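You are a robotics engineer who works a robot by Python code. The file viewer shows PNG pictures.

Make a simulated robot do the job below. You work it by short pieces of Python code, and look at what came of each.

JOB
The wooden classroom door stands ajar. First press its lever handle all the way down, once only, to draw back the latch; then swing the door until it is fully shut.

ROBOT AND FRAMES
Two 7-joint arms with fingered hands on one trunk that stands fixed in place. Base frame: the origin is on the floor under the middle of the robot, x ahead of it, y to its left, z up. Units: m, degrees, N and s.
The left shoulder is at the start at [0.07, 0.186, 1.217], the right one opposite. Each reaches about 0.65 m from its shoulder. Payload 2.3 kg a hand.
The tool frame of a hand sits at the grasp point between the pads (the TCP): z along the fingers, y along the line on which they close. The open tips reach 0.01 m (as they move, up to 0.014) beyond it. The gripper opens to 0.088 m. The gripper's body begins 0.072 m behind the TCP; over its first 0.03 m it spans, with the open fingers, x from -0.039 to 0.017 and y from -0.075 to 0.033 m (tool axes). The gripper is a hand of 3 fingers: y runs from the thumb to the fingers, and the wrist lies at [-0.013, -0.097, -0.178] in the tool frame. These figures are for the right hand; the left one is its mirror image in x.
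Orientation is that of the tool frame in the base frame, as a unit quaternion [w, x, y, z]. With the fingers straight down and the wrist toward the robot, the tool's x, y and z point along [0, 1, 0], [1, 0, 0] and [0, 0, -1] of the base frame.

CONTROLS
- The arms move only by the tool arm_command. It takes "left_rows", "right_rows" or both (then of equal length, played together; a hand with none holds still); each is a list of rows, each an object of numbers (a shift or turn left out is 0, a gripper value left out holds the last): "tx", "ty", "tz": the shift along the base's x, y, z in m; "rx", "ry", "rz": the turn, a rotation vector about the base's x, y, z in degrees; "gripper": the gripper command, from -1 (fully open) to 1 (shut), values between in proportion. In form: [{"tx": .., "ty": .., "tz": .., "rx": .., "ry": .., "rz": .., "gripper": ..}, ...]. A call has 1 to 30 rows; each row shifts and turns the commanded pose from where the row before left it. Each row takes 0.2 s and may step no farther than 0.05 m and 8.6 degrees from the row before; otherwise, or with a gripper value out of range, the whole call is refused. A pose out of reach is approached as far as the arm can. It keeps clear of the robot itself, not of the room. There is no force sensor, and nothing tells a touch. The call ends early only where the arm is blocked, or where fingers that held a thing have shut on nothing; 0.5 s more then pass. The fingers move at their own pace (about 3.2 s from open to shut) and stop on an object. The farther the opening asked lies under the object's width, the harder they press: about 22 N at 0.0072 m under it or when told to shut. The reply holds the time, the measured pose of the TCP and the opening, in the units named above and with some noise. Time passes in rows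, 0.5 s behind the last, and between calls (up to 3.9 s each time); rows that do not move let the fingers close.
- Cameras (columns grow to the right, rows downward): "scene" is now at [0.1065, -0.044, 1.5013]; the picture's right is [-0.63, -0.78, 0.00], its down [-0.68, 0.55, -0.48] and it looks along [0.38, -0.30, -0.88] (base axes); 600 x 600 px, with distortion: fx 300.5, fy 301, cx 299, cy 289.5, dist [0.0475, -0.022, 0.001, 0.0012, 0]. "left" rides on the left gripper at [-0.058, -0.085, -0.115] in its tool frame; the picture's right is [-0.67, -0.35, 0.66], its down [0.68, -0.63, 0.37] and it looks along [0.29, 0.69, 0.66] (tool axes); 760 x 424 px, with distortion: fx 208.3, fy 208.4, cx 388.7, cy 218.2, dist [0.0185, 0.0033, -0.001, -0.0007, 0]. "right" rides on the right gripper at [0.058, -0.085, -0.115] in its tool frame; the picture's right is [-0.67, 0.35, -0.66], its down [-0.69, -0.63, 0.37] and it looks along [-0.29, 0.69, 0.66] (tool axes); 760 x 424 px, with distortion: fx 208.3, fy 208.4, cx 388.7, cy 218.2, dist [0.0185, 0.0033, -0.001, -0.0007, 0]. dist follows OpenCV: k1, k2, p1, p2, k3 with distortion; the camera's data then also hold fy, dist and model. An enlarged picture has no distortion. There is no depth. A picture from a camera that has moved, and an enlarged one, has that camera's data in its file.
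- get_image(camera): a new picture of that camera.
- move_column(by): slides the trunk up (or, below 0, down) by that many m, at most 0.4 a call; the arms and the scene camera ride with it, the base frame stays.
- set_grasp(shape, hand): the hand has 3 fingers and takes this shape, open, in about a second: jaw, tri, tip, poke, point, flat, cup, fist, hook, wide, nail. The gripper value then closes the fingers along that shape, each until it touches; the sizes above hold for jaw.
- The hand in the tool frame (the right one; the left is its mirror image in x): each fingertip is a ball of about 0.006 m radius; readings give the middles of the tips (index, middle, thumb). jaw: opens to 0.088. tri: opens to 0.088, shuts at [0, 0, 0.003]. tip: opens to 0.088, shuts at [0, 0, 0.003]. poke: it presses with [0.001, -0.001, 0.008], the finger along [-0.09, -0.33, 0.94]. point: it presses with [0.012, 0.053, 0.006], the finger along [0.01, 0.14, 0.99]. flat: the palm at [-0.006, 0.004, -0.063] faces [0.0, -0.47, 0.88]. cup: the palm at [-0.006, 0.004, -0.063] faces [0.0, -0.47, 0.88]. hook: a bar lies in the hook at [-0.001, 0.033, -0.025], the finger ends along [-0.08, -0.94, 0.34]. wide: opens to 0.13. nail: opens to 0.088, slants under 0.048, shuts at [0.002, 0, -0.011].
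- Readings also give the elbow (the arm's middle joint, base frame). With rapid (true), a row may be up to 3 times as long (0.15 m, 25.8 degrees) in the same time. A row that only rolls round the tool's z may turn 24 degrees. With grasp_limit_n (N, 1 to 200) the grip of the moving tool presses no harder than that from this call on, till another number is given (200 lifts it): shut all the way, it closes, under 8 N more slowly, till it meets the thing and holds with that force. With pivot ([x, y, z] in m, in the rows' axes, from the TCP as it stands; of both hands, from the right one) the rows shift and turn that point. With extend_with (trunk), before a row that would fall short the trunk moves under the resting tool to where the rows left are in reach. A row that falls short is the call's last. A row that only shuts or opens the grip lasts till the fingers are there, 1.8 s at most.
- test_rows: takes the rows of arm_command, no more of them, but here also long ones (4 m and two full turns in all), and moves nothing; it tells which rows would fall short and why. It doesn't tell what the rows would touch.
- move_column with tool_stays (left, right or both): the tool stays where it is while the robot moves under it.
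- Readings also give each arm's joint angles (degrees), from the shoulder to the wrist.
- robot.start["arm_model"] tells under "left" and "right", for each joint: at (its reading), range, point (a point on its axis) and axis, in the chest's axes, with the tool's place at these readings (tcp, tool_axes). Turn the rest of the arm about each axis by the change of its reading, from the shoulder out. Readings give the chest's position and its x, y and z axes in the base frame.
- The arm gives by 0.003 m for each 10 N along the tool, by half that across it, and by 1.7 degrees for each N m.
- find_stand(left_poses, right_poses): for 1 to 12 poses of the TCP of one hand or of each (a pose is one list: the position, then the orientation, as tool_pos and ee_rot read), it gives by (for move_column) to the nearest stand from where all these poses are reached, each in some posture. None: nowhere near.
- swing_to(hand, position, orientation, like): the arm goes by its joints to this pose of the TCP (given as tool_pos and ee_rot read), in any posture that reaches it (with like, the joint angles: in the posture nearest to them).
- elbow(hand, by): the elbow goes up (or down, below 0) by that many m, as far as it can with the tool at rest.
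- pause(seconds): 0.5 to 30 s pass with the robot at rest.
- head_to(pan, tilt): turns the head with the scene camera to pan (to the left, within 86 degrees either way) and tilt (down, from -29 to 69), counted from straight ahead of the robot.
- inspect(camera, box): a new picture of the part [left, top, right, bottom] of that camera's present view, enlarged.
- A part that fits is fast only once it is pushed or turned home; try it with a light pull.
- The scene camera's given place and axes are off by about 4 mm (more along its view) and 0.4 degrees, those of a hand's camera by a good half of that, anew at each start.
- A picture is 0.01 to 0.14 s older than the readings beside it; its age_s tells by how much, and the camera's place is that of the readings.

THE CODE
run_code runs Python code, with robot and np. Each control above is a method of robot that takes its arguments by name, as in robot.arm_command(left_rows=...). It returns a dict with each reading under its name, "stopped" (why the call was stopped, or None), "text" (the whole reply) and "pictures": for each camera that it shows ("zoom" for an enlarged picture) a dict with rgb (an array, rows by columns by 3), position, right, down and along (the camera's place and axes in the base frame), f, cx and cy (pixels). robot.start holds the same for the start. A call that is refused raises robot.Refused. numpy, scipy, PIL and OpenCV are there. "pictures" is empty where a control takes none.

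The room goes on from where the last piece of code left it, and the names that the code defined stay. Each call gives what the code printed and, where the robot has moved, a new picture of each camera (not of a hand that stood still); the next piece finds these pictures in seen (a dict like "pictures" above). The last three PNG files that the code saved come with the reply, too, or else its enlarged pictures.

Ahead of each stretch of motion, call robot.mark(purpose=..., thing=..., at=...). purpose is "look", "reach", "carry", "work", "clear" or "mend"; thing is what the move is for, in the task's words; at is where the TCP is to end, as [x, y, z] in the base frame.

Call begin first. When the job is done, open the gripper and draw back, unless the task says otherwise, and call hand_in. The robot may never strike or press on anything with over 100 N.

Request:
begin()

```text
The code runs in /workdir/runs/start0.
time_s: 0.0
left_tool_pos: [0.3477, -0.0292, 1.2089]
left_ee_rot: [-0.001, 0.707, 0.707, 0.0]
left_gripper_width: 0.0876
left_shape: jaw
left_fingertips: [[-0.005, 0.0488, 0.0028], [0.0089, 0.0503, 0.0033], [0.0001, -0.0499, 0.0012]]
left_joint angles: [142.2, 8.2, 81.7, 100.6, 103.7, 81.4, -89.7]
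left_elbow: [0.2122, 0.1952, 1.3946]
right_tool_pos: [0.2995, -0.3418, 1.2258]
right_ee_rot: [-0.001, 0.707, 0.707, 0.0]
right_gripper_width: 0.0878
right_shape: jaw
right_fingertips: [[0.0045, 0.0489, 0.0016], [-0.0095, 0.0502, 0.0029], [-0.0003, -0.0503, 0.0018]]
right_joint angles: [170.1, -11.8, -65.5, 112.5, 52.8, -65.2, -82.9]
right_elbow: [0.1191, -0.1605, 1.4427]
trunk travel left (down, up): [-0.775, 0.065]
chest position: [0.0036, -0.0019, 1.2172]
chest axes: [[1.0, 0.0, -0.0033], [0.0, 1.0, 0.0016], [0.0033, -0.0016, 1.0]]
head pan, tilt: [-38.9, 60.9]
at 0 s; pictures: scene, right, left
```

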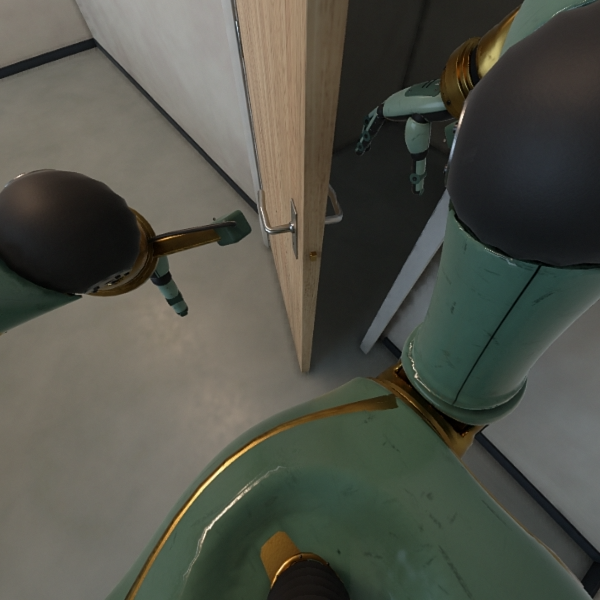

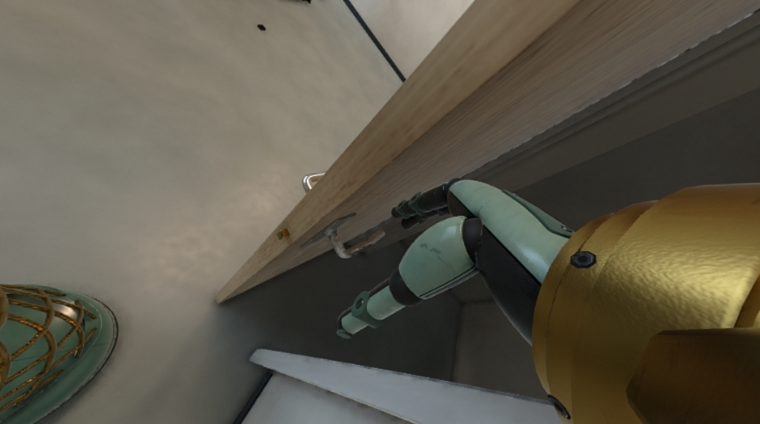

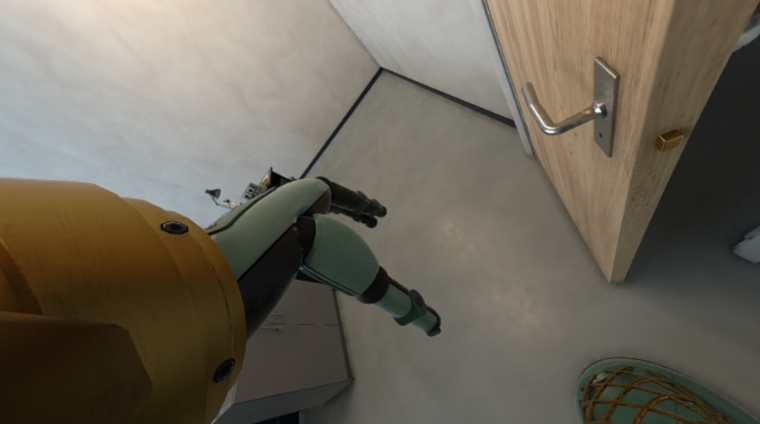

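```python
import json
from PIL import Image
S=robot.start
print(S.keys())
for k,v in S['pictures'].items():
    print(k,{a:(b if a!='rgb' else b.shape) for a,b in v.items()})
print(json.dumps(S['arm_model'],default=lambda o:o.tolist()))
for k,v in S['pictures'].items():
    Image.fromarray(v['rgb']).save(f's0_{k}.jpg',quality=98)
z1=robot.inspect(camera='scene',box=[230,160,360,290])
z2=robot.inspect(camera='left',box=[500,30,710,190])
z3=robot.inspect(camera='right',box=[260,150,410,280])
for z in (z1,z2,z3):
    print({a:(b if a!='rgb' else b.shape) for a,b in z['pictures']['zoom'].items()})
```

```text
dict_keys(['stopped', 'text', 'time_s', 'left_tool_pos', 'left_ee_rot', 'left_gripper_width', 'left_shape', 'left_fingertips', 'left_joint angles', 'left_elbow', 'right_tool_pos', 'right_ee_rot', 'right_gripper_width', 'right_shape', 'right_fingertips', 'right_joint angles', 'right_elbow', 'trunk travel left (down, up)', 'chest position', 'chest axes', 'head pan, tilt', 'pictures', 'arm_model'])
scene {'position': array([ 0.1065, -0.044 ,  1.5013]), 'right': array([-0.6279, -0.7783,  0.0008]), 'down': array([-0.6817,  0.5495, -0.4831]), 'along': array([ 0.3755, -0.3039, -0.8756]), 'f': 300.5, 'cx': 299.0, 'cy': 289.5, 'fy': 301.0, 'dist': array([ 0.0475, -0.022 ,  0.001 ,  0.0012,  0.    ]), 'model': 'radial', 'age_s': 0.025, 'rgb': (600, 600, 3)}
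right {'position': array([ 0.2137, -0.2852,  1.3414]), 'right': array([ 0.3494, -0.671 ,  0.654 ]), 'down': array([-0.6303, -0.6847, -0.3658]), 'along': array([ 0.6932, -0.2844, -0.6622]), 'f': 208.3, 'cx': 388.7, 'cy': 218.2, 'fy': 208.4, 'dist': array([ 0.0185,  0.0033, -0.001 , -0.0007,  0.    ]), 'model': 'radial', 'age_s': 0.028, 'rgb': (424, 760, 3)}
left {'position': array([ 0.263 , -0.0877,  1.326 ]), 'right': array([-0.3484, -0.6701, -0.6554]), 'down': array([-0.6313,  0.6846, -0.3643]), 'along': array([ 0.6928,  0.2869, -0.6616]), 'f': 208.3, 'cx': 388.7, 'cy': 218.2, 'fy': 208.4, 'dist': array([ 0.0185,  0.0033, -0.001 , -0.0007,  0.    ]), 'model': 'radial', 'age_s': 0.031, 'rgb': (424, 760, 3)}
{"left": {"at": [142.2, 8.18, 81.68, 100.56, 103.71, 81.45, -89.69], "range": [[-66.0, 170.0], [-23.0, 147.0], [-147.0, 147.0], [2.0, 144.0], [-164.0, 164.0], [-115.0, 115.0], [-172.0, 172.0]], "point": [[0.066, 0.1341, -0.0003], [0.066, 0.1879, -0.0004], [0.1075, 0.1977, 0.0534], [0.2089, 0.1981, 0.1795], [0.2292, 0.1304, 0.1893], [0.2416, -0.0116, 0.1722], [0.275, -0.0117, 0.1284]], "axis": [[0.0, -1.0, 0.0016], [-0.7921, 0.001, 0.6103], [-0.6041, -0.1435, -0.7839], [0.7713, 0.1422, -0.6204], [-0.0863, 0.9891, 0.1194], [0.7955, -0.0037, 0.6059], [-0.6059, 0.0015, 0.7955]], "slides": [false, false, false, false, false, false, false], "tcp": [0.3394, -0.0247, -0.0051], "tool_axes": [[-0.0005, 1.0, -0.0022], [1.0, 0.0005, 0.0051], [0.0051, -0.0022, -1.0]]}, "right": {"at": [170.1, -11.76, -65.5, 112.54, 52.83, -65.19, -82.94], "range": [[-66.0, 170.0], [-23.0, 147.0], [-147.0, 147.0], [2.0, 144.0], [-164.0, 164.0], [-115.0, 115.0], [-172.0, 172.0]], "point": [[0.066, -0.1303, 0.0001], [0.066, -0.184, 0.0002], [0.0774, -0.1699, 0.0664], [0.114, -0.1575, 0.2236], [0.1445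, -0.2219, 0.2272], [0.1938, -0.3514, 0.1893], [0.2272, -0.3515, 0.1456]], "axis": [[0.0, -1.0, 0.0016], [0.9857, -0.0003, -0.1687], [0.1651, 0.2054, 0.9647], [0.8827, 0.4056, -0.2374], [0.3431, -0.9014, -0.2641], [-0.7892, -0.1242, -0.6014], [0.6062, -0.0017, -0.7953]], "slides": [false, false, false, false, false, false, false], "tcp": [0.2917, -0.3391, 0.012], "tool_axes": [[0.0, 1.0, -0.0021], [1.0, 0.0, 0.0056], [0.0056, -0.0021, -1.0]]}}
{'position': array([ 0.1065, -0.044 ,  1.5013]), 'right': array([-0.6279, -0.7783,  0.0008]), 'down': array([-0.6817,  0.5495, -0.4831]), 'along': array([ 0.3755, -0.3039, -0.8756]), 'f': 1389.7, 'cx': 318.6, 'cy': 595.8, 'age_s': 0.025, 'rgb': (600, 600, 3)}
{'position': array([ 0.263 , -0.0877,  1.326 ]), 'right': array([-0.3484, -0.6701, -0.6554]), 'down': array([-0.6313,  0.6846, -0.3643]), 'along': array([ 0.6928,  0.2869, -0.6616]), 'f': 558.7, 'cx': -175.3, 'cy': 492.0, 'age_s': 0.031, 'rgb': (422, 760, 3)}
{'position': array([ 0.2137, -0.2852,  1.3414]), 'right': array([ 0.3494, -0.671 ,  0.654 ]), 'down': array([-0.6303, -0.6847, -0.3658]), 'along': array([ 0.6932, -0.2844, -0.6622]), 'f': 677.3, 'cx': 552.6, 'cy': 220.9, 'age_s': 0.028, 'rgb': (422, 760, 3)}
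at 0 s; pictures: 002_zoom.png, 003_zoom.png, 004_zoom.png
```

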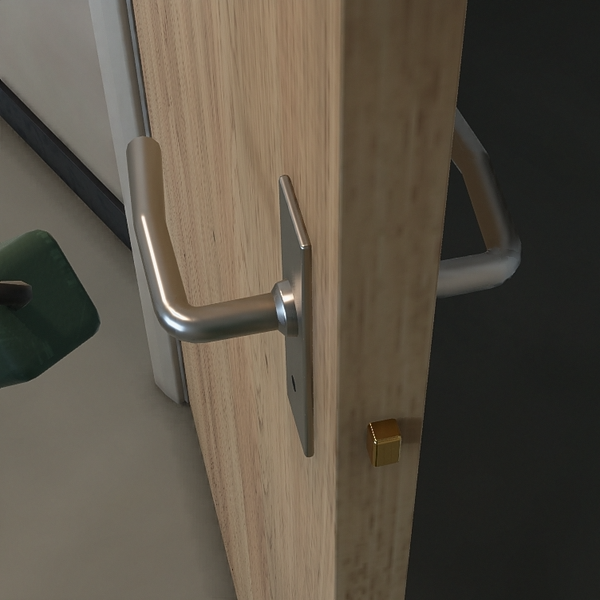

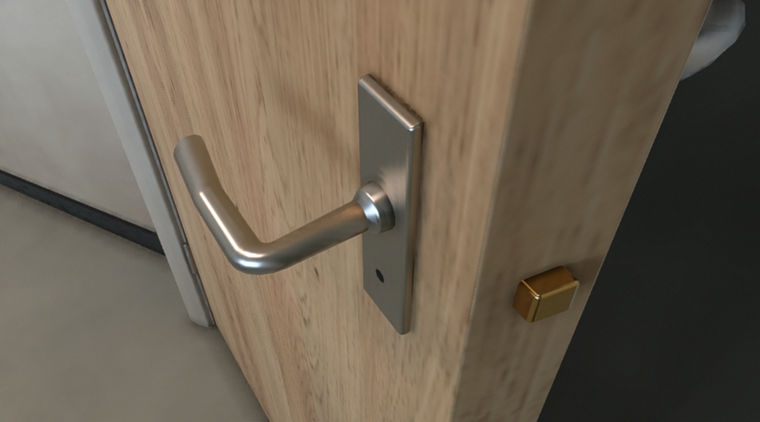

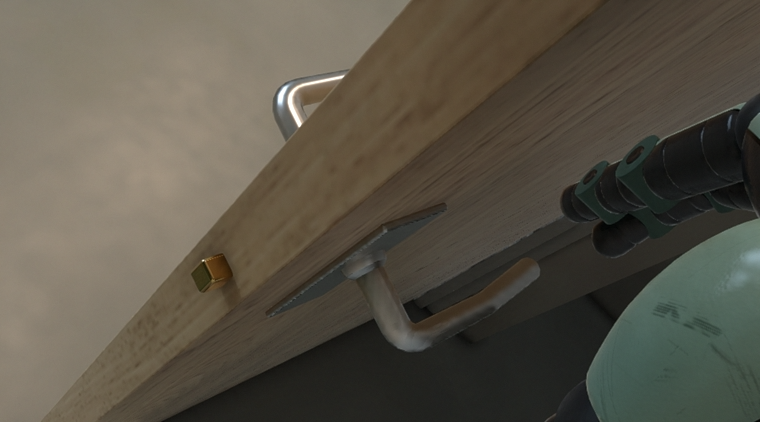

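```python
import cv2
np.set_printoptions(precision=4,suppress=True)
def ray(p,uv):
    fx=p['f'];fy=p.get('fy',fx)
    K=np.array([[fx,0,p['cx']],[0,fy,p['cy']],[0,0,1]],float)
    d=np.array(p.get('dist',np.zeros(5)),float)
    x,y=cv2.undistortPoints(np.array([[uv]],float),K,d)[0,0]
    v=np.array(p['right'])*x+np.array(p['down'])*y+np.array(p['along'])
    return np.array(p['position']),v/np.linalg.norm(v)
def proj(p,X):
    fx=p['f'];fy=p.get('fy',fx)
    K=np.array([[fx,0,p['cx']],[0,fy,p['cy']],[0,0,1]],float)
    d=np.array(p.get('dist',np.zeros(5)),float)
    R=np.array([p['right'],p['down'],p['along']])
    Xc=(np.atleast_2d(X)-p['position'])@R.T
    return cv2.projectPoints(Xc,np.zeros(3),np.zeros(3),K,d)[0][:,0]
def tri(*obs):
    A=np.zeros((3,3));b=np.zeros(3);rs=[]
    for p,uv in obs:
        o,v=ray(p,uv);M=np.eye(3)-np.outer(v,v);A+=M;b+=M@o;rs.append((o,M))
    X=np.linalg.solve(A,b)
    return X,np.array([np.linalg.norm(M@(X-o)) for o,M in rs])
def onz(p,uv,z=0):
    o,v=ray(p,uv);return o+v*(z-o[2])/v[2]
Z1,Z2,Z3=[z['pictures']['zoom'] for z in (z1,z2,z3)]
for n,a,b in [('tip',(143,143),(187,143)),('bend',(175,325),(250,260)),('rose',(281,309),(367,210)),('pl top far',(283,176),(364,77)),('pl top near',(304,248),(414,127)),('pl bot near',(308,456),(402,333)),('key',(294,384),(380,275)),('latch',(378,443),(538,296))]:
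    print(n,*tri((Z1,a),(Z2,b)))
P=S['pictures']
print('door bottom corner', tri((P['scene'],(303,372)),(P['left'],(612,283))))
print('door bottom corner2', tri((P['scene'],(309,372)),(P['left'],(624,283)),(P['right'],(218,304))))
print('hinge frame bottom', tri((Z1,(182,404)),(Z2,(208,326))), onz(Z1,(182,404)),onz(Z2,(208,326)))
print('hinge door bottom', tri((Z1,(190,404)),(Z2,(217,326))), onz(Z1,(190,404),.01),onz(Z2,(217,326),.01))
print('jamb', onz(P['scene'],(360,347)),onz(P['scene'],(366,354)),onz(P['right'],(250,360)),onz(P['right'],(257,349)),onz(P['left'],(733,250)))
z4=robot.inspect(camera='scene',box=[280,180,480,380])
z5=robot.inspect(camera='scene',box=[180,0,440,260])
z6=robot.inspect(camera='right',box=[200,270,580,424])
```

```text
tip [ 0.6292 -0.3368  0.9538] [0.0053 0.0053]
bend [ 0.5549 -0.3026  0.8944] [0.0029 0.0029]
rose [ 0.4954 -0.3329  0.9384] [0.0019 0.0019]
pl top far [ 0.4954 -0.3349  1.0321] [0.0036 0.0036]
pl top near [ 0.4579 -0.3185  1.0263] [0.003 0.003]
pl bot near [ 0.4672 -0.3273  0.8355] [0.0011 0.0011]
key [ 0.4939 -0.3393  0.8684] [0.0003 0.0003]
latch [ 0.3946 -0.3143  0.942 ] [0. 0.]
door bottom corner (array([ 0.3914, -0.293 , -0.0732]), array([0.0077, 0.0077]))
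door bottom corner2 (array([ 0.3676, -0.3095, -0.0187]), array([0.0086, 0.0038, 0.0056]))
hinge frame bottom (array([ 1.9763, -1.102 , -1.3496]), array([0.01, 0.01])) [ 1.0925 -0.6067  0.    ] [ 1.1109 -0.5851  0.    ]
hinge door bottom (array([ 1.464 , -0.8272, -0.5843]), array([0.0094, 0.0094])) [ 1.0792 -0.6112  0.01  ] [ 1.0884 -0.5902  0.01  ]
jamb [ 0.2913 -0.5976  0.    ] [ 0.2462 -0.5954  0.    ] [ 0.2572 -0.591   0.    ] [ 0.3028 -0.5863  0.    ] [ 0.3074 -0.5895  0.    ]
at 0 s; pictures: 005_zoom.png, 006_zoom.png, 007_zoom.png
```

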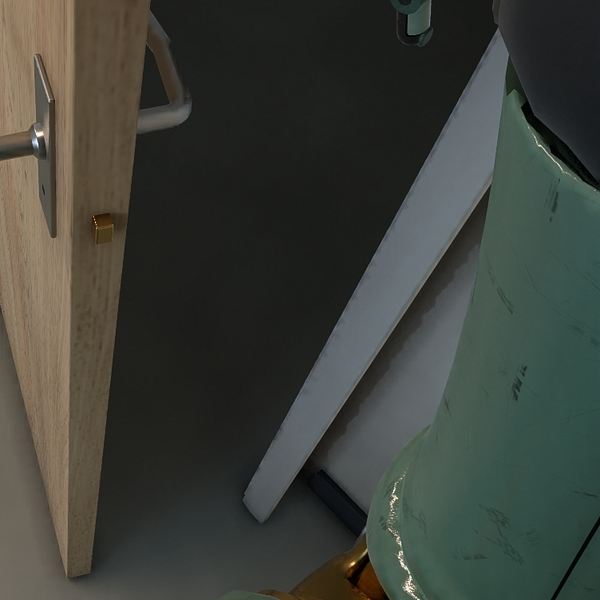

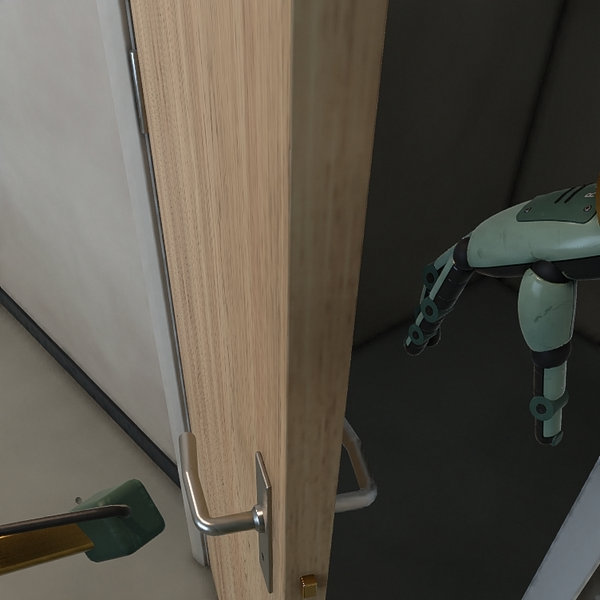

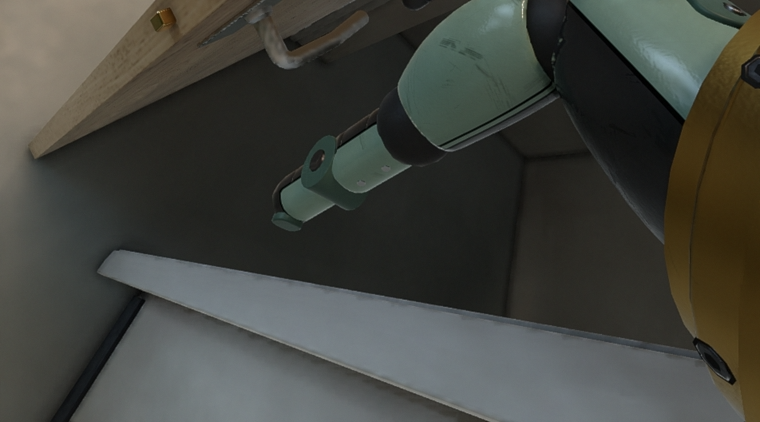

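```python
Z4,Z5,Z6=[z['pictures']['zoom'] for z in (z4,z5,z6)]
z7=robot.inspect(camera='scene',box=[250,180,330,265])
z8=robot.inspect(camera='right',box=[265,165,345,245])
z9=robot.inspect(camera='left',box=[560,40,700,170])
Z7,Z8,Z9=[z['pictures']['zoom'] for z in (z7,z8,z9)]
print('floor corners',onz(Z4,(68,578),.01),onz(Z4,(90,574),.01),onz(Z6,(29,148),.01),onz(Z6,(35,159),.01),onz(P['left'],(612,283),.01),onz(P['left'],(624,283),.01))
print('jamb',onz(Z4,(243,501)),onz(Z4,(263,524)),onz(Z4,(301,471)),onz(Z6,(97,271)),onz(Z6,(113,252)),onz(Z6,(121,250)))
```

```text
floor corners [ 0.3761 -0.2805  0.01  ] [ 0.3585 -0.3125  0.01  ] [ 0.3812 -0.2789  0.01  ] [ 0.3698 -0.306   0.01  ] [ 0.3854 -0.2737  0.01  ] [ 0.3667 -0.3012  0.01  ]
jamb [ 0.2913 -0.5976  0.    ] [ 0.2412 -0.5956  0.    ] [ 0.2666 -0.7141  0.    ] [ 0.2552 -0.5857  0.    ] [ 0.2994 -0.5897  0.    ] [ 0.3103 -0.6029  0.    ]
at 0 s; pictures: 008_zoom.png, 009_zoom.png, 010_zoom.png
```

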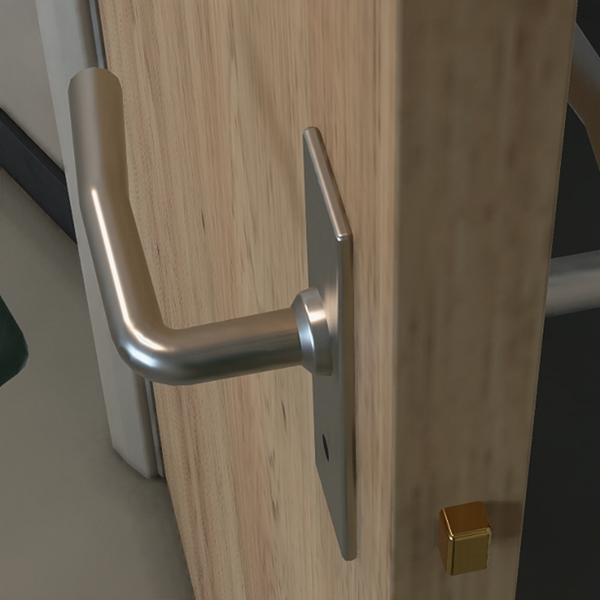

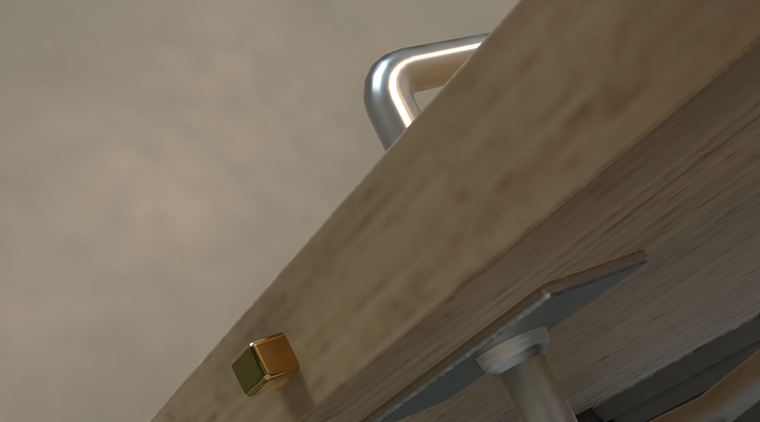

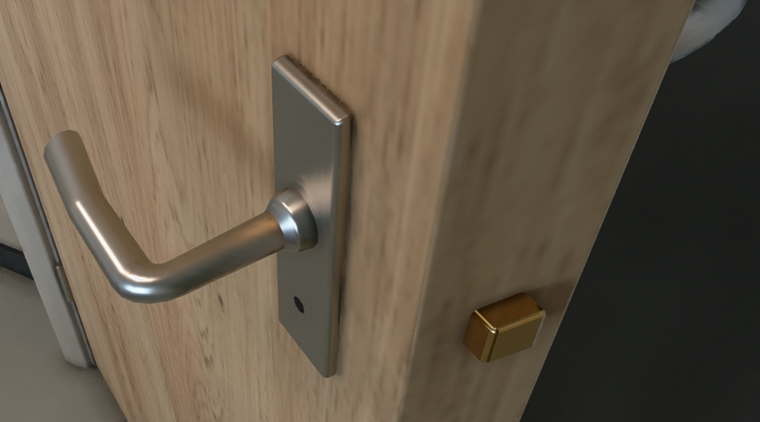

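```python
print('latch TL',tri((Z7,(452,539)),(Z9,(494,333)),(Z8,(250,344))))
print('latch TR',tri((Z7,(489,532)),(Z9,(543,313)),(Z8,(267,378))))
print('bend',tri((Z7,(148,356)),(Z9,(138,287)),(Z8,(386,75))))
def vedge(obs):
    A=[];b=[]
    for p,uv in obs:
        o,v=ray(p,uv);n=np.array([-v[1],v[0]]);n/=np.linalg.norm(n);A.append(n);b.append(n@o[:2])
    A=np.array(A);b=np.array(b);X=np.linalg.lstsq(A,b,rcond=None)[0]
    return X,A@X-b
e1=vedge([(Z7,(400,20)),(Z7,(391,580)),(Z9,(472,10)),(Z9,(402,410)),(Z8,(520,0)),(Z8,(152,421))]);print('near edge',e1)
e2=vedge([(Z7,(577,10)),(Z7,(517,590)),(Z9,(692,5)),(Z9,(522,418)),(Z8,(758,42)),(Z8,(303,420))]);print('far edge',e2)
print('jamb inner',vedge([(Z4,(243,498)),(Z4,(498,33)),(Z6,(121,250)),(Z6,(690,350))]))
print('jamb outer',vedge([(Z4,(263,524)),(Z4,(491,180)),(Z6,(97,271)),(Z6,(490,420))]))
print('hinge',vedge([(Z5,(133,55)),(Z5,(143,130)),(Z9,(60,268)),(Z9,(70,302))]))
print(onz(Z7,(160,478),0.0),onz(Z7,(166,478),0.01),onz(Z7,(148,479),0),onz(Z7,(113,449),0))
print(onz(Z9,(90,369),0.0),onz(Z9,(96,366),0.01),onz(Z9,(85,369),0),onz(Z9,(66,360),0))
```

```text
latch TL (array([ 0.3691, -0.2797,  1.0034]), array([0.007 , 0.0045, 0.0027]))
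latch TR (array([ 0.3648, -0.2902,  1.0026]), array([0.0068, 0.0044, 0.0026]))
bend (array([ 0.4676, -0.2455,  1.018 ]), array([0.0078, 0.0063, 0.0016]))
near edge (array([ 0.3849, -0.2715]), array([ 0.0057,  0.0063, -0.0055, -0.0043, -0.0025, -0.001 ]))
far edge (array([ 0.3676, -0.3067]), array([ 0.0058,  0.0071, -0.0052, -0.0046, -0.0026, -0.002 ]))
jamb inner (array([ 0.4154, -0.951 ]), array([ 0.0019, -0.0017, -0.0008,  0.0005]))
jamb outer (array([ 0.2678, -0.7   ]), array([ 0.001 , -0.0006, -0.0032,  0.0028]))
hinge (array([ 1.6511, -0.9218]), array([ 0.0008, -0.0006,  0.0018, -0.002 ]))
[ 1.0899 -0.6114  0.    ] [ 1.0801 -0.6116  0.01  ] [ 1.0956 -0.6026  0.    ] [ 1.1411 -0.5979  0.    ]
[ 1.102  -0.5848  0.    ] [ 1.0919 -0.5905  0.01  ] [ 1.1093 -0.5808  0.    ] [ 1.153  -0.5793  0.    ]
at 0 s; pictures: none, as the robot has not moved
```

```python
from scipy.spatial.transform import Rotation as Rot
from PIL import ImageDraw
def q2R(q): return Rot.from_quat([q[1],q[2],q[3],q[0]]).as_matrix()
def R2q(R):
    q=Rot.from_matrix(R).as_quat();return [q[3],q[0],q[1],q[2]]
def tips(r,h): return np.array(r[h+'_tool_pos'])+np.array(r[h+'_fingertips'])@q2R(r[h+'_ee_rot']).T
def over(p,pts,name,rad=None,scale=1):
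    im=Image.fromarray(p['rgb']).copy();d=ImageDraw.Draw(im)
    for X in pts:
        u,v=proj(p,X)[0]
        r=3 if rad is None else rad*p['f']/((X-p['position'])@p['along'])
        d.ellipse([u-abs(r),v-abs(r),u+abs(r),v+abs(r)],outline=(255,0,0))
        print(name,round(u,1),round(v,1))
    im.save(name)
za=robot.inspect(camera='scene',box=[340,105,440,205])['pictures']['zoom']
zb=robot.inspect(camera='scene',box=[130,240,230,340])['pictures']['zoom']
zc=robot.inspect(camera='left',box=[320,190,470,345])['pictures']['zoom']
over(za,tips(S,'right'),'a.png',.006);over(zb,tips(S,'left'),'b.png',.006);over(zc,tips(S,'left'),'c.png',.006)
```

```text
a.png 84.2 275.3
a.png 122.6 252.9
a.png 425.8 505.2
b.png 67.1 50.4
b.png -0.4 82.5
b.png 274.2 406.6
c.png 351.4 64.9
c.png 323.5 91.1
c.png 487.4 369.5
at 0 s; pictures: a.png, b.png, c.png
```

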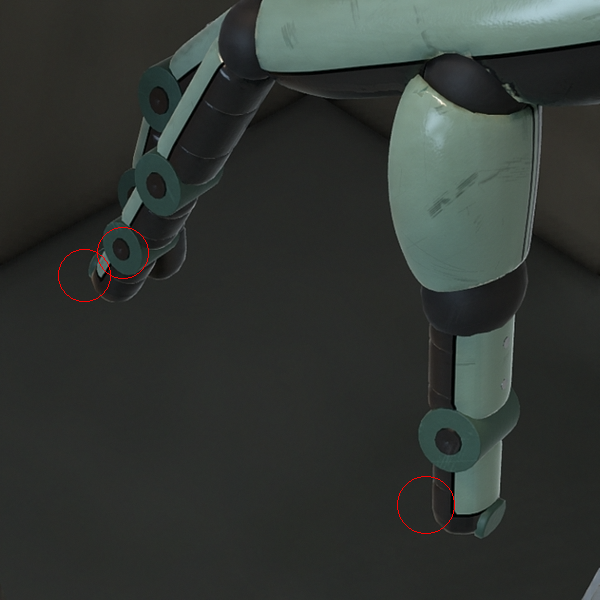

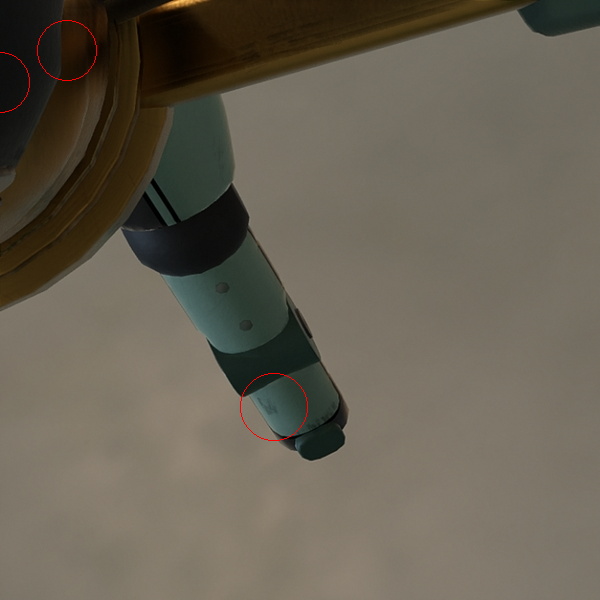

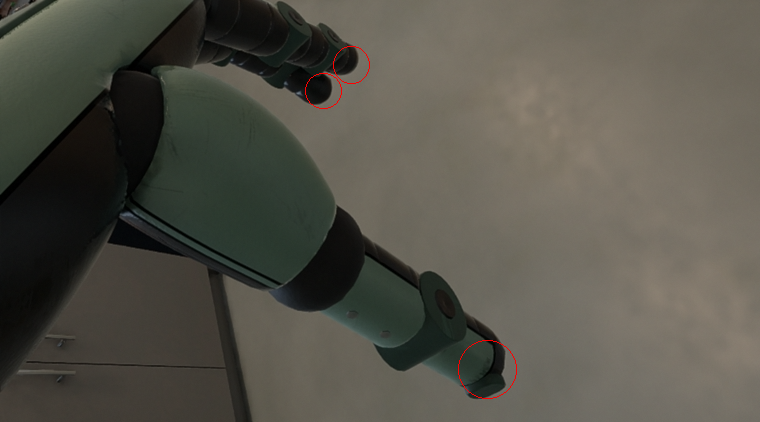

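```python
from scipy.optimize import least_squares
print(proj(Z3,tips(S,'right')),proj(Z6,tips(S,'right')))
def corr(p,c):
    # c: 3 shift (camera axes), 3 rotvec (camera axes)
    R=np.array([p['right'],p['down'],p['along']]).T
    U,_,Vt=np.linalg.svd(R);R=U@Vt
    R2=R@Rot.from_rotvec(c[3:]).as_matrix()
    q=dict(p);q['position']=np.array(p['position'])+R@c[:3];q['right'],q['down'],q['along']=R2.T
    return q
def angres(p,uv,X):
    o,v=ray(p,uv);w=X-o;w=w/np.linalg.norm(w);return np.cross(v,w)
def vres(p,uv,xy):
    o,v=ray(p,uv);w=np.array(xy)-o[:2];n=np.array([-w[1],w[0],0]);n/=np.linalg.norm(n);return [n@v]
TR,TL=tips(S,'right'),tips(S,'left')
def resid(x,show=False):
    cs,cl,cr=x[0:6],x[6:12],x[12:18]
    s=lambda p:corr(p,cs);l=lambda p:corr(p,cl);r=lambda p:corr(p,cr)
    e1,e2,hg=x[18:20],x[20:22],x[22:24]
    la,lb,bend=x[24:27],x[27:30],x[30:33]
    j1,j2,f1,f2=x[33:35],x[35:37],x[37:39],x[39:41]
    pl=x[41:49].reshape(4,2)
    R=[]
    R+=list(cs/np.array([.004,.004,.006,.007,.007,.007]))
    for c in (cl,cr):R+=list(c/np.array([.0025,.0025,.004,.0045,.0045,.0045]))
    def add(p,uv,X,sg): R.extend(angres(p,uv,np.array(X))/sg)
    for uv,X in zip([(115,280),(162,256),(459,510)],TR): add(s(za),uv,X,.003)
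    add(s(zb),(312,418),TL[2],.003)
    for uv,X in zip([(342,60),(315,87),(476,366)],TL): add(l(zc),uv,X,.007)
    for uv,X in zip([(579,203),(611,237)],TR): add(r(Z3),uv,X,.007)
    add(r(Z6),(293,205),TR[2],.007)
    for X,o in [(la,[(452,539),(494,333),(250,344)]),(lb,[(489,532),(543,313),(267,378)])]:
        for p,uv in zip((s(Z7),l(Z9),r(Z8)),o): add(p,uv,X,.001)
    for p,uv in zip((s(Z7),l(Z9),r(Z8)),[(148,356),(138,287),(386,75)]): add(p,uv,bend,.004)
    for e,o in [(e1,[(400,20),(391,580),(472,10),(402,410),(520,0),(152,421)]),(e2,[(577,10),(517,590),(692,5),(522,418),(758,42),(303,420)])]:
        for p,uv in zip((s(Z7),s(Z7),l(Z9),l(Z9),r(Z8),r(Z8)),o): R.append(vres(p,uv,e)[0]/.002)
    for p,uv in [(s(Z4),(68,578)),(r(Z6),(29,148)),(l(P['left']),(612,283))]: add(p,uv,[*e1,.008],.003)
    for p,uv in [(s(Z4),(90,574)),(r(Z6),(35,159)),(l(P['left']),(624,283))]: add(p,uv,[*e2,.008],.003)
    for p,uv in [(s(Z7),(166,478)),(l(Z9),(96,366))]: add(p,uv,[*hg,.008],.002)
    for p,uv in [(s(Z7),(148,479)),(l(Z9),(85,369))]: add(p,uv,[*f1,0],.002)
    for p,uv in [(s(Z7),(113,449)),(l(Z9),(66,360))]: add(p,uv,[*f2,0],.002)
    for p,uv in [(s(Z4),(243,501)),(r(Z6),(113,252)),(l(P['left']),(733,250))]: add(p,uv,[*j1,0],.003)
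    for p,uv in [(s(Z4),(263,524)),(r(Z6),(97,271))]: add(p,uv,[*j2,0],.002)
    u=(hg-e1)/np.linalg.norm(hg-e1);n=np.array([-u[1],u[0]])
    for k,(a,b) in enumerate([((306,131),(275,62)),((342,238),(338,124)),((346,558),(327,375)),((325,447),(299,304))]):
        X=[*(e1+u*pl[k,0]+n*.006),pl[k,1]]
        add(s(Z7),a,X,.002);add(l(Z9),b,X,.002)
    return np.array(R)
x0=np.r_[np.zeros(18),.385,-.2715,.3676,-.3067,1.09,-.6,.369,-.28,1.003,.365,-.29,1.003,.4676,-.2455,1.018,.3,-.59,.25,-.59,1.1,-.59,1.15,-.59,.09,1.08,.05,1.08,.05,.93,.07,.96]
sol=least_squares(resid,x0,diff_step=None,x_scale=.01);x=sol.x
print('cost',sol.cost,len(sol.fun));CS,CL,CR=x[:6],x[6:12],x[12:18];print(CS,CL,CR,sep='\n')
print('e1,e2,hg',x[18:24]);print('latch',x[24:30],'bend',x[30:33]);print('jamb',x[33:41]);print(x[41:].reshape(4,2))
e1=x[18:20];hg=x[22:24];u=(hg-e1)/np.linalg.norm(hg-e1);n=np.array([-u[1],u[0]])
print('u',u,np.degrees(np.arctan2(u[1],u[0])),np.linalg.norm(hg-e1))
def dc(X): return np.array([(X[:2]-e1)@u,(X[:2]-e1)@n,X[2]])
print('bend',dc(x[30:33]))
s7,l9,r8=corr(Z7,CS),corr(Z9,CL),corr(Z8,CR)
for nm,a,b in [('tip',(95,85),(62,147)),('kink',(104,205),(90,210)),('bend',(148,356),(138,287)),('rose',(300,335),(278,228))]:
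    X,e=tri((s7,a),(l9,b));print(nm,dc(X),e,dc(onz(s7,a,x[32])),dc(onz(l9,b,x[32])))
```

```text
[[572.0292 197.8158]
 [603.197  231.2076]
 [403.1034 561.0403]] [[388.8687 -27.0579]
 [408.3894  -6.1443]
 [283.0687 200.4334]]
cost 12.984566245619307 162
[-0.0037 -0.0029  0.0004 -0.0031 -0.0091 -0.0026]
[ 0.0028  0.0009 -0.0019  0.0021 -0.0015  0.0038]
[-0.0018 -0.0008 -0.0002  0.0009 -0.0026  0.0017]
e1,e2,hg [ 0.3837 -0.2668  0.3667 -0.3016  1.0903 -0.5926]
latch [ 0.3678 -0.2749  1.0083  0.3634 -0.2851  1.008 ] bend [ 0.4672 -0.242   1.0198]
jamb [ 0.3015 -0.5845  0.2532 -0.5803  1.1058 -0.5822  1.1503 -0.5794]
[[0.0753 1.0838]
 [0.0374 1.0824]
 [0.0375 0.9381]
 [0.061  0.9652]]
u [ 0.9081 -0.4187] -24.751323360510412 0.7781706914605953
bend [0.0654 0.0576 1.0198]
tip [0.1828 0.0513 1.0114] [0.0009 0.0009] [0.175  0.0524 1.0198] [0.1718 0.0524 1.0198]
kink [0.1116 0.0592 1.0319] [0.0012 0.0012] [0.1249 0.0587 1.0198] [0.1223 0.0569 1.0198]
bend [0.0741 0.0561 1.0093] [0.0006 0.0006] [0.0644 0.0569 1.0198] [0.0663 0.0578 1.0198]
rose [0.0588 0.0131 1.0227] [0.0001 0.0001] [0.0614 0.0126 1.0198] [0.061  0.0122 1.0198]
at 0 s; pictures: none, as the robot has not moved
```

```python
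AM=S['arm_model']
def fk(h,q,chest=None,axes=None):
    m=AM[h];R=np.eye(3);t=np.zeros(3);pts=[];ax=[]
    for i in range(7):
        p=np.array(m['point'][i]);a=np.array(m['axis'][i]);a=a/np.linalg.norm(a)
        pts.append(R@p+t);ax.append(R@a)
        Ri=Rot.from_rotvec(a*np.radians(q[i]-m['at'][i])).as_matrix()
        t=t+R@(p-Ri@p);R=R@Ri
    tcp=R@np.array(m['tcp'])+t;Rt=R@np.array(m['tool_axes']).T
    c=np.array(S['chest position'] if chest is None else chest);A=np.array(S['chest axes'] if axes is None else axes).T
    return A@tcp+c,A@Rt,np.array(pts)@A.T+c,np.array(ax)@A.T
print(fk('right',S['right_joint angles'])[:3])
EZ=np.array([0,0,1.])
U0=np.array([*u,0]);N0=np.array([*n,0]);E0=np.array([*e1,0]);HG=np.array([1.093,-0.588,0])
PIV=dict(u=.058,z=1.015)
def grasp_pose(s,phi,th=0,sw=0,r=.082,nb=.056,depth=.012,dt=0,back=0):
    s,phi=np.radians([s,phi])
    z=np.sin(s)*U0+np.cos(s)*(-np.cos(phi)*N0-np.sin(phi)*EZ);y=np.cos(phi)*EZ-np.sin(phi)*N0
    R=np.array([np.cross(y,z),y,z]).T
    piv=E0+U0*PIV['u']+EZ*PIV['z']
    p=piv+U0*r+N0*nb+EZ*dt+z*(depth-back)
    R1=Rot.from_rotvec(N0*np.radians(th)).as_matrix()
    p=piv+R1@(p-piv);R=R1@R
    R2=Rot.from_rotvec(EZ*np.radians(sw)).as_matrix()
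    return HG+R2@(p-HG),R2@R
W=np.array([-.013,-.097,-.178]);SH=np.array([.0696,-.186,1.217])
for s_ in (35,40,45,50):
  for ph in (-15,0,15,30,45):
    out=[]
    for th,sw,bk in [(0,0,.05),(0,0,0),(25,0,0),(45,0,0),(45,25,0),(0,25,0)]:
        p,R=grasp_pose(s_,ph,th,sw,back=bk);w=p+R@W
        out.append('%.3f/%.2f'%(np.linalg.norm((w-SH)[:2]),w[2]))
    print(s_,ph,out)
for s_,ph in [(40,0),(45,0),(45,15),(45,30),(50,30)]:
    poses=[]
    for th,sw,bk in [(0,0,.05),(0,0,0),(25,0,0),(50,0,0),(50,12,0),(50,25,0),(0,25,0)]:
        p,R=grasp_pose(s_,ph,th,sw,back=bk);poses.append([*map(float,p),*map(float,R2q(R))])
    print(s_,ph,robot.find_stand(right_poses=poses)['text'])
```

```text
(array([ 0.2954, -0.341 ,  1.2279]), array([[ 0.    ,  1.    ,  0.0021],
       [ 1.    , -0.    , -0.0014],
       [-0.0014,  0.0021, -1.    ]]), array([[ 0.0696, -0.1322,  1.2169],
       [ 0.0696, -0.1859,  1.2169],
       [ 0.0812, -0.1719,  1.2831],
       [ 0.1183, -0.1596,  1.4402],
       [ 0.1489, -0.224 ,  1.4436],
       [ 0.1981, -0.3535,  1.4056],
       [ 0.2313, -0.3535,  1.3617]]))
35 -15 ['0.411/0.88', '0.413/0.89', '0.369/0.91', '0.344/0.94', '0.322/0.94', '0.378/0.89']
35 0 ['0.431/0.92', '0.428/0.92', '0.397/0.94', '0.379/0.96', '0.313/0.96', '0.358/0.92']
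35 15 ['0.444/0.97', '0.441/0.95', '0.422/0.97', '0.412/0.99', '0.318/0.99', '0.346/0.95']
35 30 ['0.448/1.02', '0.447/1.00', '0.442/1.01', '0.441/1.02', '0.334/1.02', '0.339/1.00']
35 45 ['0.444/1.07', '0.447/1.04', '0.456/1.05', '0.465/1.05', '0.358/1.05', '0.340/1.04']
40 -15 ['0.393/0.88', '0.398/0.89', '0.357/0.92', '0.334/0.95', '0.326/0.95', '0.377/0.89']
40 0 ['0.412/0.92', '0.414/0.92', '0.383/0.94', '0.367/0.97', '0.315/0.97', '0.356/0.92']
40 15 ['0.425/0.96', '0.426/0.95', '0.408/0.97', '0.399/1.00', '0.317/1.00', '0.343/0.95']
40 30 ['0.431/1.01', '0.433/0.99', '0.428/1.01', '0.428/1.02', '0.330/1.02', '0.336/0.99']
40 45 ['0.427/1.06', '0.434/1.03', '0.442/1.04', '0.451/1.05', '0.352/1.05', '0.335/1.03']
45 -15 ['0.374/0.88', '0.385/0.89', '0.345/0.92', '0.324/0.96', '0.332/0.96', '0.377/0.89']
45 0 ['0.393/0.92', '0.400/0.92', '0.370/0.95', '0.355/0.98', '0.319/0.98', '0.356/0.92']
45 15 ['0.407/0.96', '0.412/0.95', '0.393/0.97', '0.386/1.00', '0.318/1.00', '0.342/0.95']
45 30 ['0.413/1.00', '0.420/0.99', '0.413/1.01', '0.413/1.03', '0.328/1.03', '0.334/0.99']
45 45 ['0.411/1.05', '0.422/1.02', '0.428/1.04', '0.436/1.05', '0.346/1.05', '0.332/1.02']
50 -15 ['0.356/0.89', '0.371/0.90', '0.333/0.93', '0.314/0.97', '0.339/0.97', '0.379/0.90']
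50 0 ['0.375/0.92', '0.386/0.92', '0.357/0.95', '0.343/0.98', '0.324/0.98', '0.358/0.92']
50 15 ['0.388/0.95', '0.398/0.95', '0.379/0.98', '0.372/1.00', '0.320/1.00', '0.343/0.95']
50 30 ['0.396/1.00', '0.407/0.98', '0.399/1.01', '0.399/1.03', '0.326/1.03', '0.333/0.98']
50 45 ['0.395/1.04', '0.410/1.01', '0.413/1.04', '0.422/1.05', '0.342/1.05', '0.330/1.01']
40 0 by: None
45 0 by: None
45 15 by: None
45 30 by: None
50 30 by: None
at 0 s; pictures: scene
```

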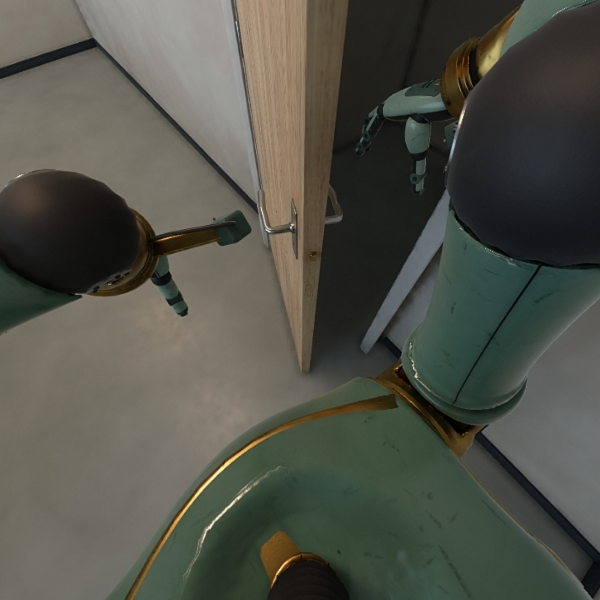

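```python
import time
RNG=np.array(AM['right']['range'])
def ik(p,R,q0,dz=0,h='right',w=1e-4):
    ch=np.array(S['chest position'])+[0,0,dz]
    def f(q):
        a,b,_,_=fk(h,q,ch)
        return np.r_[(a-p)*10,Rot.from_matrix(b@R.T).as_rotvec(),w*np.radians(q-q0)*10]
    s=least_squares(f,np.clip(q0,RNG[:,0]+.1,RNG[:,1]-.1),bounds=(RNG[:,0],RNG[:,1]),max_nfev=60)
    return s.x,np.linalg.norm(s.fun[:6])
t0=time.time()
for s_,ph in [(45,0),(45,20)]:
    for th,sw,bk in [(0,0,.05),(0,0,0),(25,0,0),(50,0,0),(50,12,0),(50,25,0),(0,25,0)]:
        p,R=grasp_pose(s_,ph,th,sw,back=bk)
        r=robot.find_stand(right_poses=[[*map(float,p),*map(float,R2q(R))]])
        q,e=ik(p,R,np.array([100,0,-60,50,50,-65,-80.]),dz=-.2)
        print(s_,ph,th,sw,bk,p,r['text'],q.round(0),round(e,4))
print(time.time()-t0)
```

```text
45 0 0 0 0.05 [ 0.5211 -0.2389  1.015 ] by: -0.3 [  63.  -23. -147.   29.   11.  -87.  101.] 0.1433
45 0 0 0 0 [ 0.5384 -0.2859  1.015 ] by: -0.3 [ 99. -23. -29.  55. -95. -92. 136.] 0.0
45 0 25 0 0 [ 0.5307 -0.2823  0.9768] by: -0.3 [115. -23. -12.  75. -98. -81. 127.] 0.0
45 0 50 0 0 [ 0.5091 -0.2723  0.9457] by: -0.1 [127. -23.  -5.  86. -89. -65. 109.] 0.0
45 0 50 12 0 [ 0.4562 -0.4006  0.9457] by: 0.0 [126. -23. -38. 118.  36.  47.  -9.] 0.0
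45 0 50 25 0 [ 0.4304 -0.5487  0.9457] by: -0.1 [ 126.   19.  -54.   99.  164.  -64. -172.] 0.0205
45 0 0 25 0 [ 0.4627 -0.5485  1.015 ] by: -0.3 [  33.   19. -136.   78.  144.   14.   28.] 0.0001
45 20 0 0 0.05 [ 0.5204 -0.2404  1.0242] by: -0.2 [  83.  -19. -101.    2.  -13. -103.  108.] 0.1265
45 20 0 0 0 [ 0.5386 -0.2854  1.0121] by: -0.2 [104. -23. -24.  49. -82. -89. 138.] 0.0
45 20 25 0 0 [ 0.5298 -0.2813  0.9741] by: -0.2 [115. -23. -13.  61. -78. -79. 122.] 0.0
45 20 50 0 0 [ 0.5072 -0.2709  0.9438] by: -0.1 [121. -23. -11.  65. -64. -71.  97.] 0.0
45 20 50 12 0 [ 0.4541 -0.3996  0.9438] by: -0.1 [130. -23. -34. 108.  73.  30. -35.] 0.0
45 20 50 25 0 [ 0.4281 -0.5482  0.9438] by: -0.1 [148.  31. -33.  99.   8.  42. -33.] 0.0
45 20 0 25 0 [ 0.4627 -0.548   1.0121] by: -0.2 [  36.   16. -138.   90.  164.  -15.   15.] 0.0
2.6510581970214844
at 0 s; pictures: scene
```

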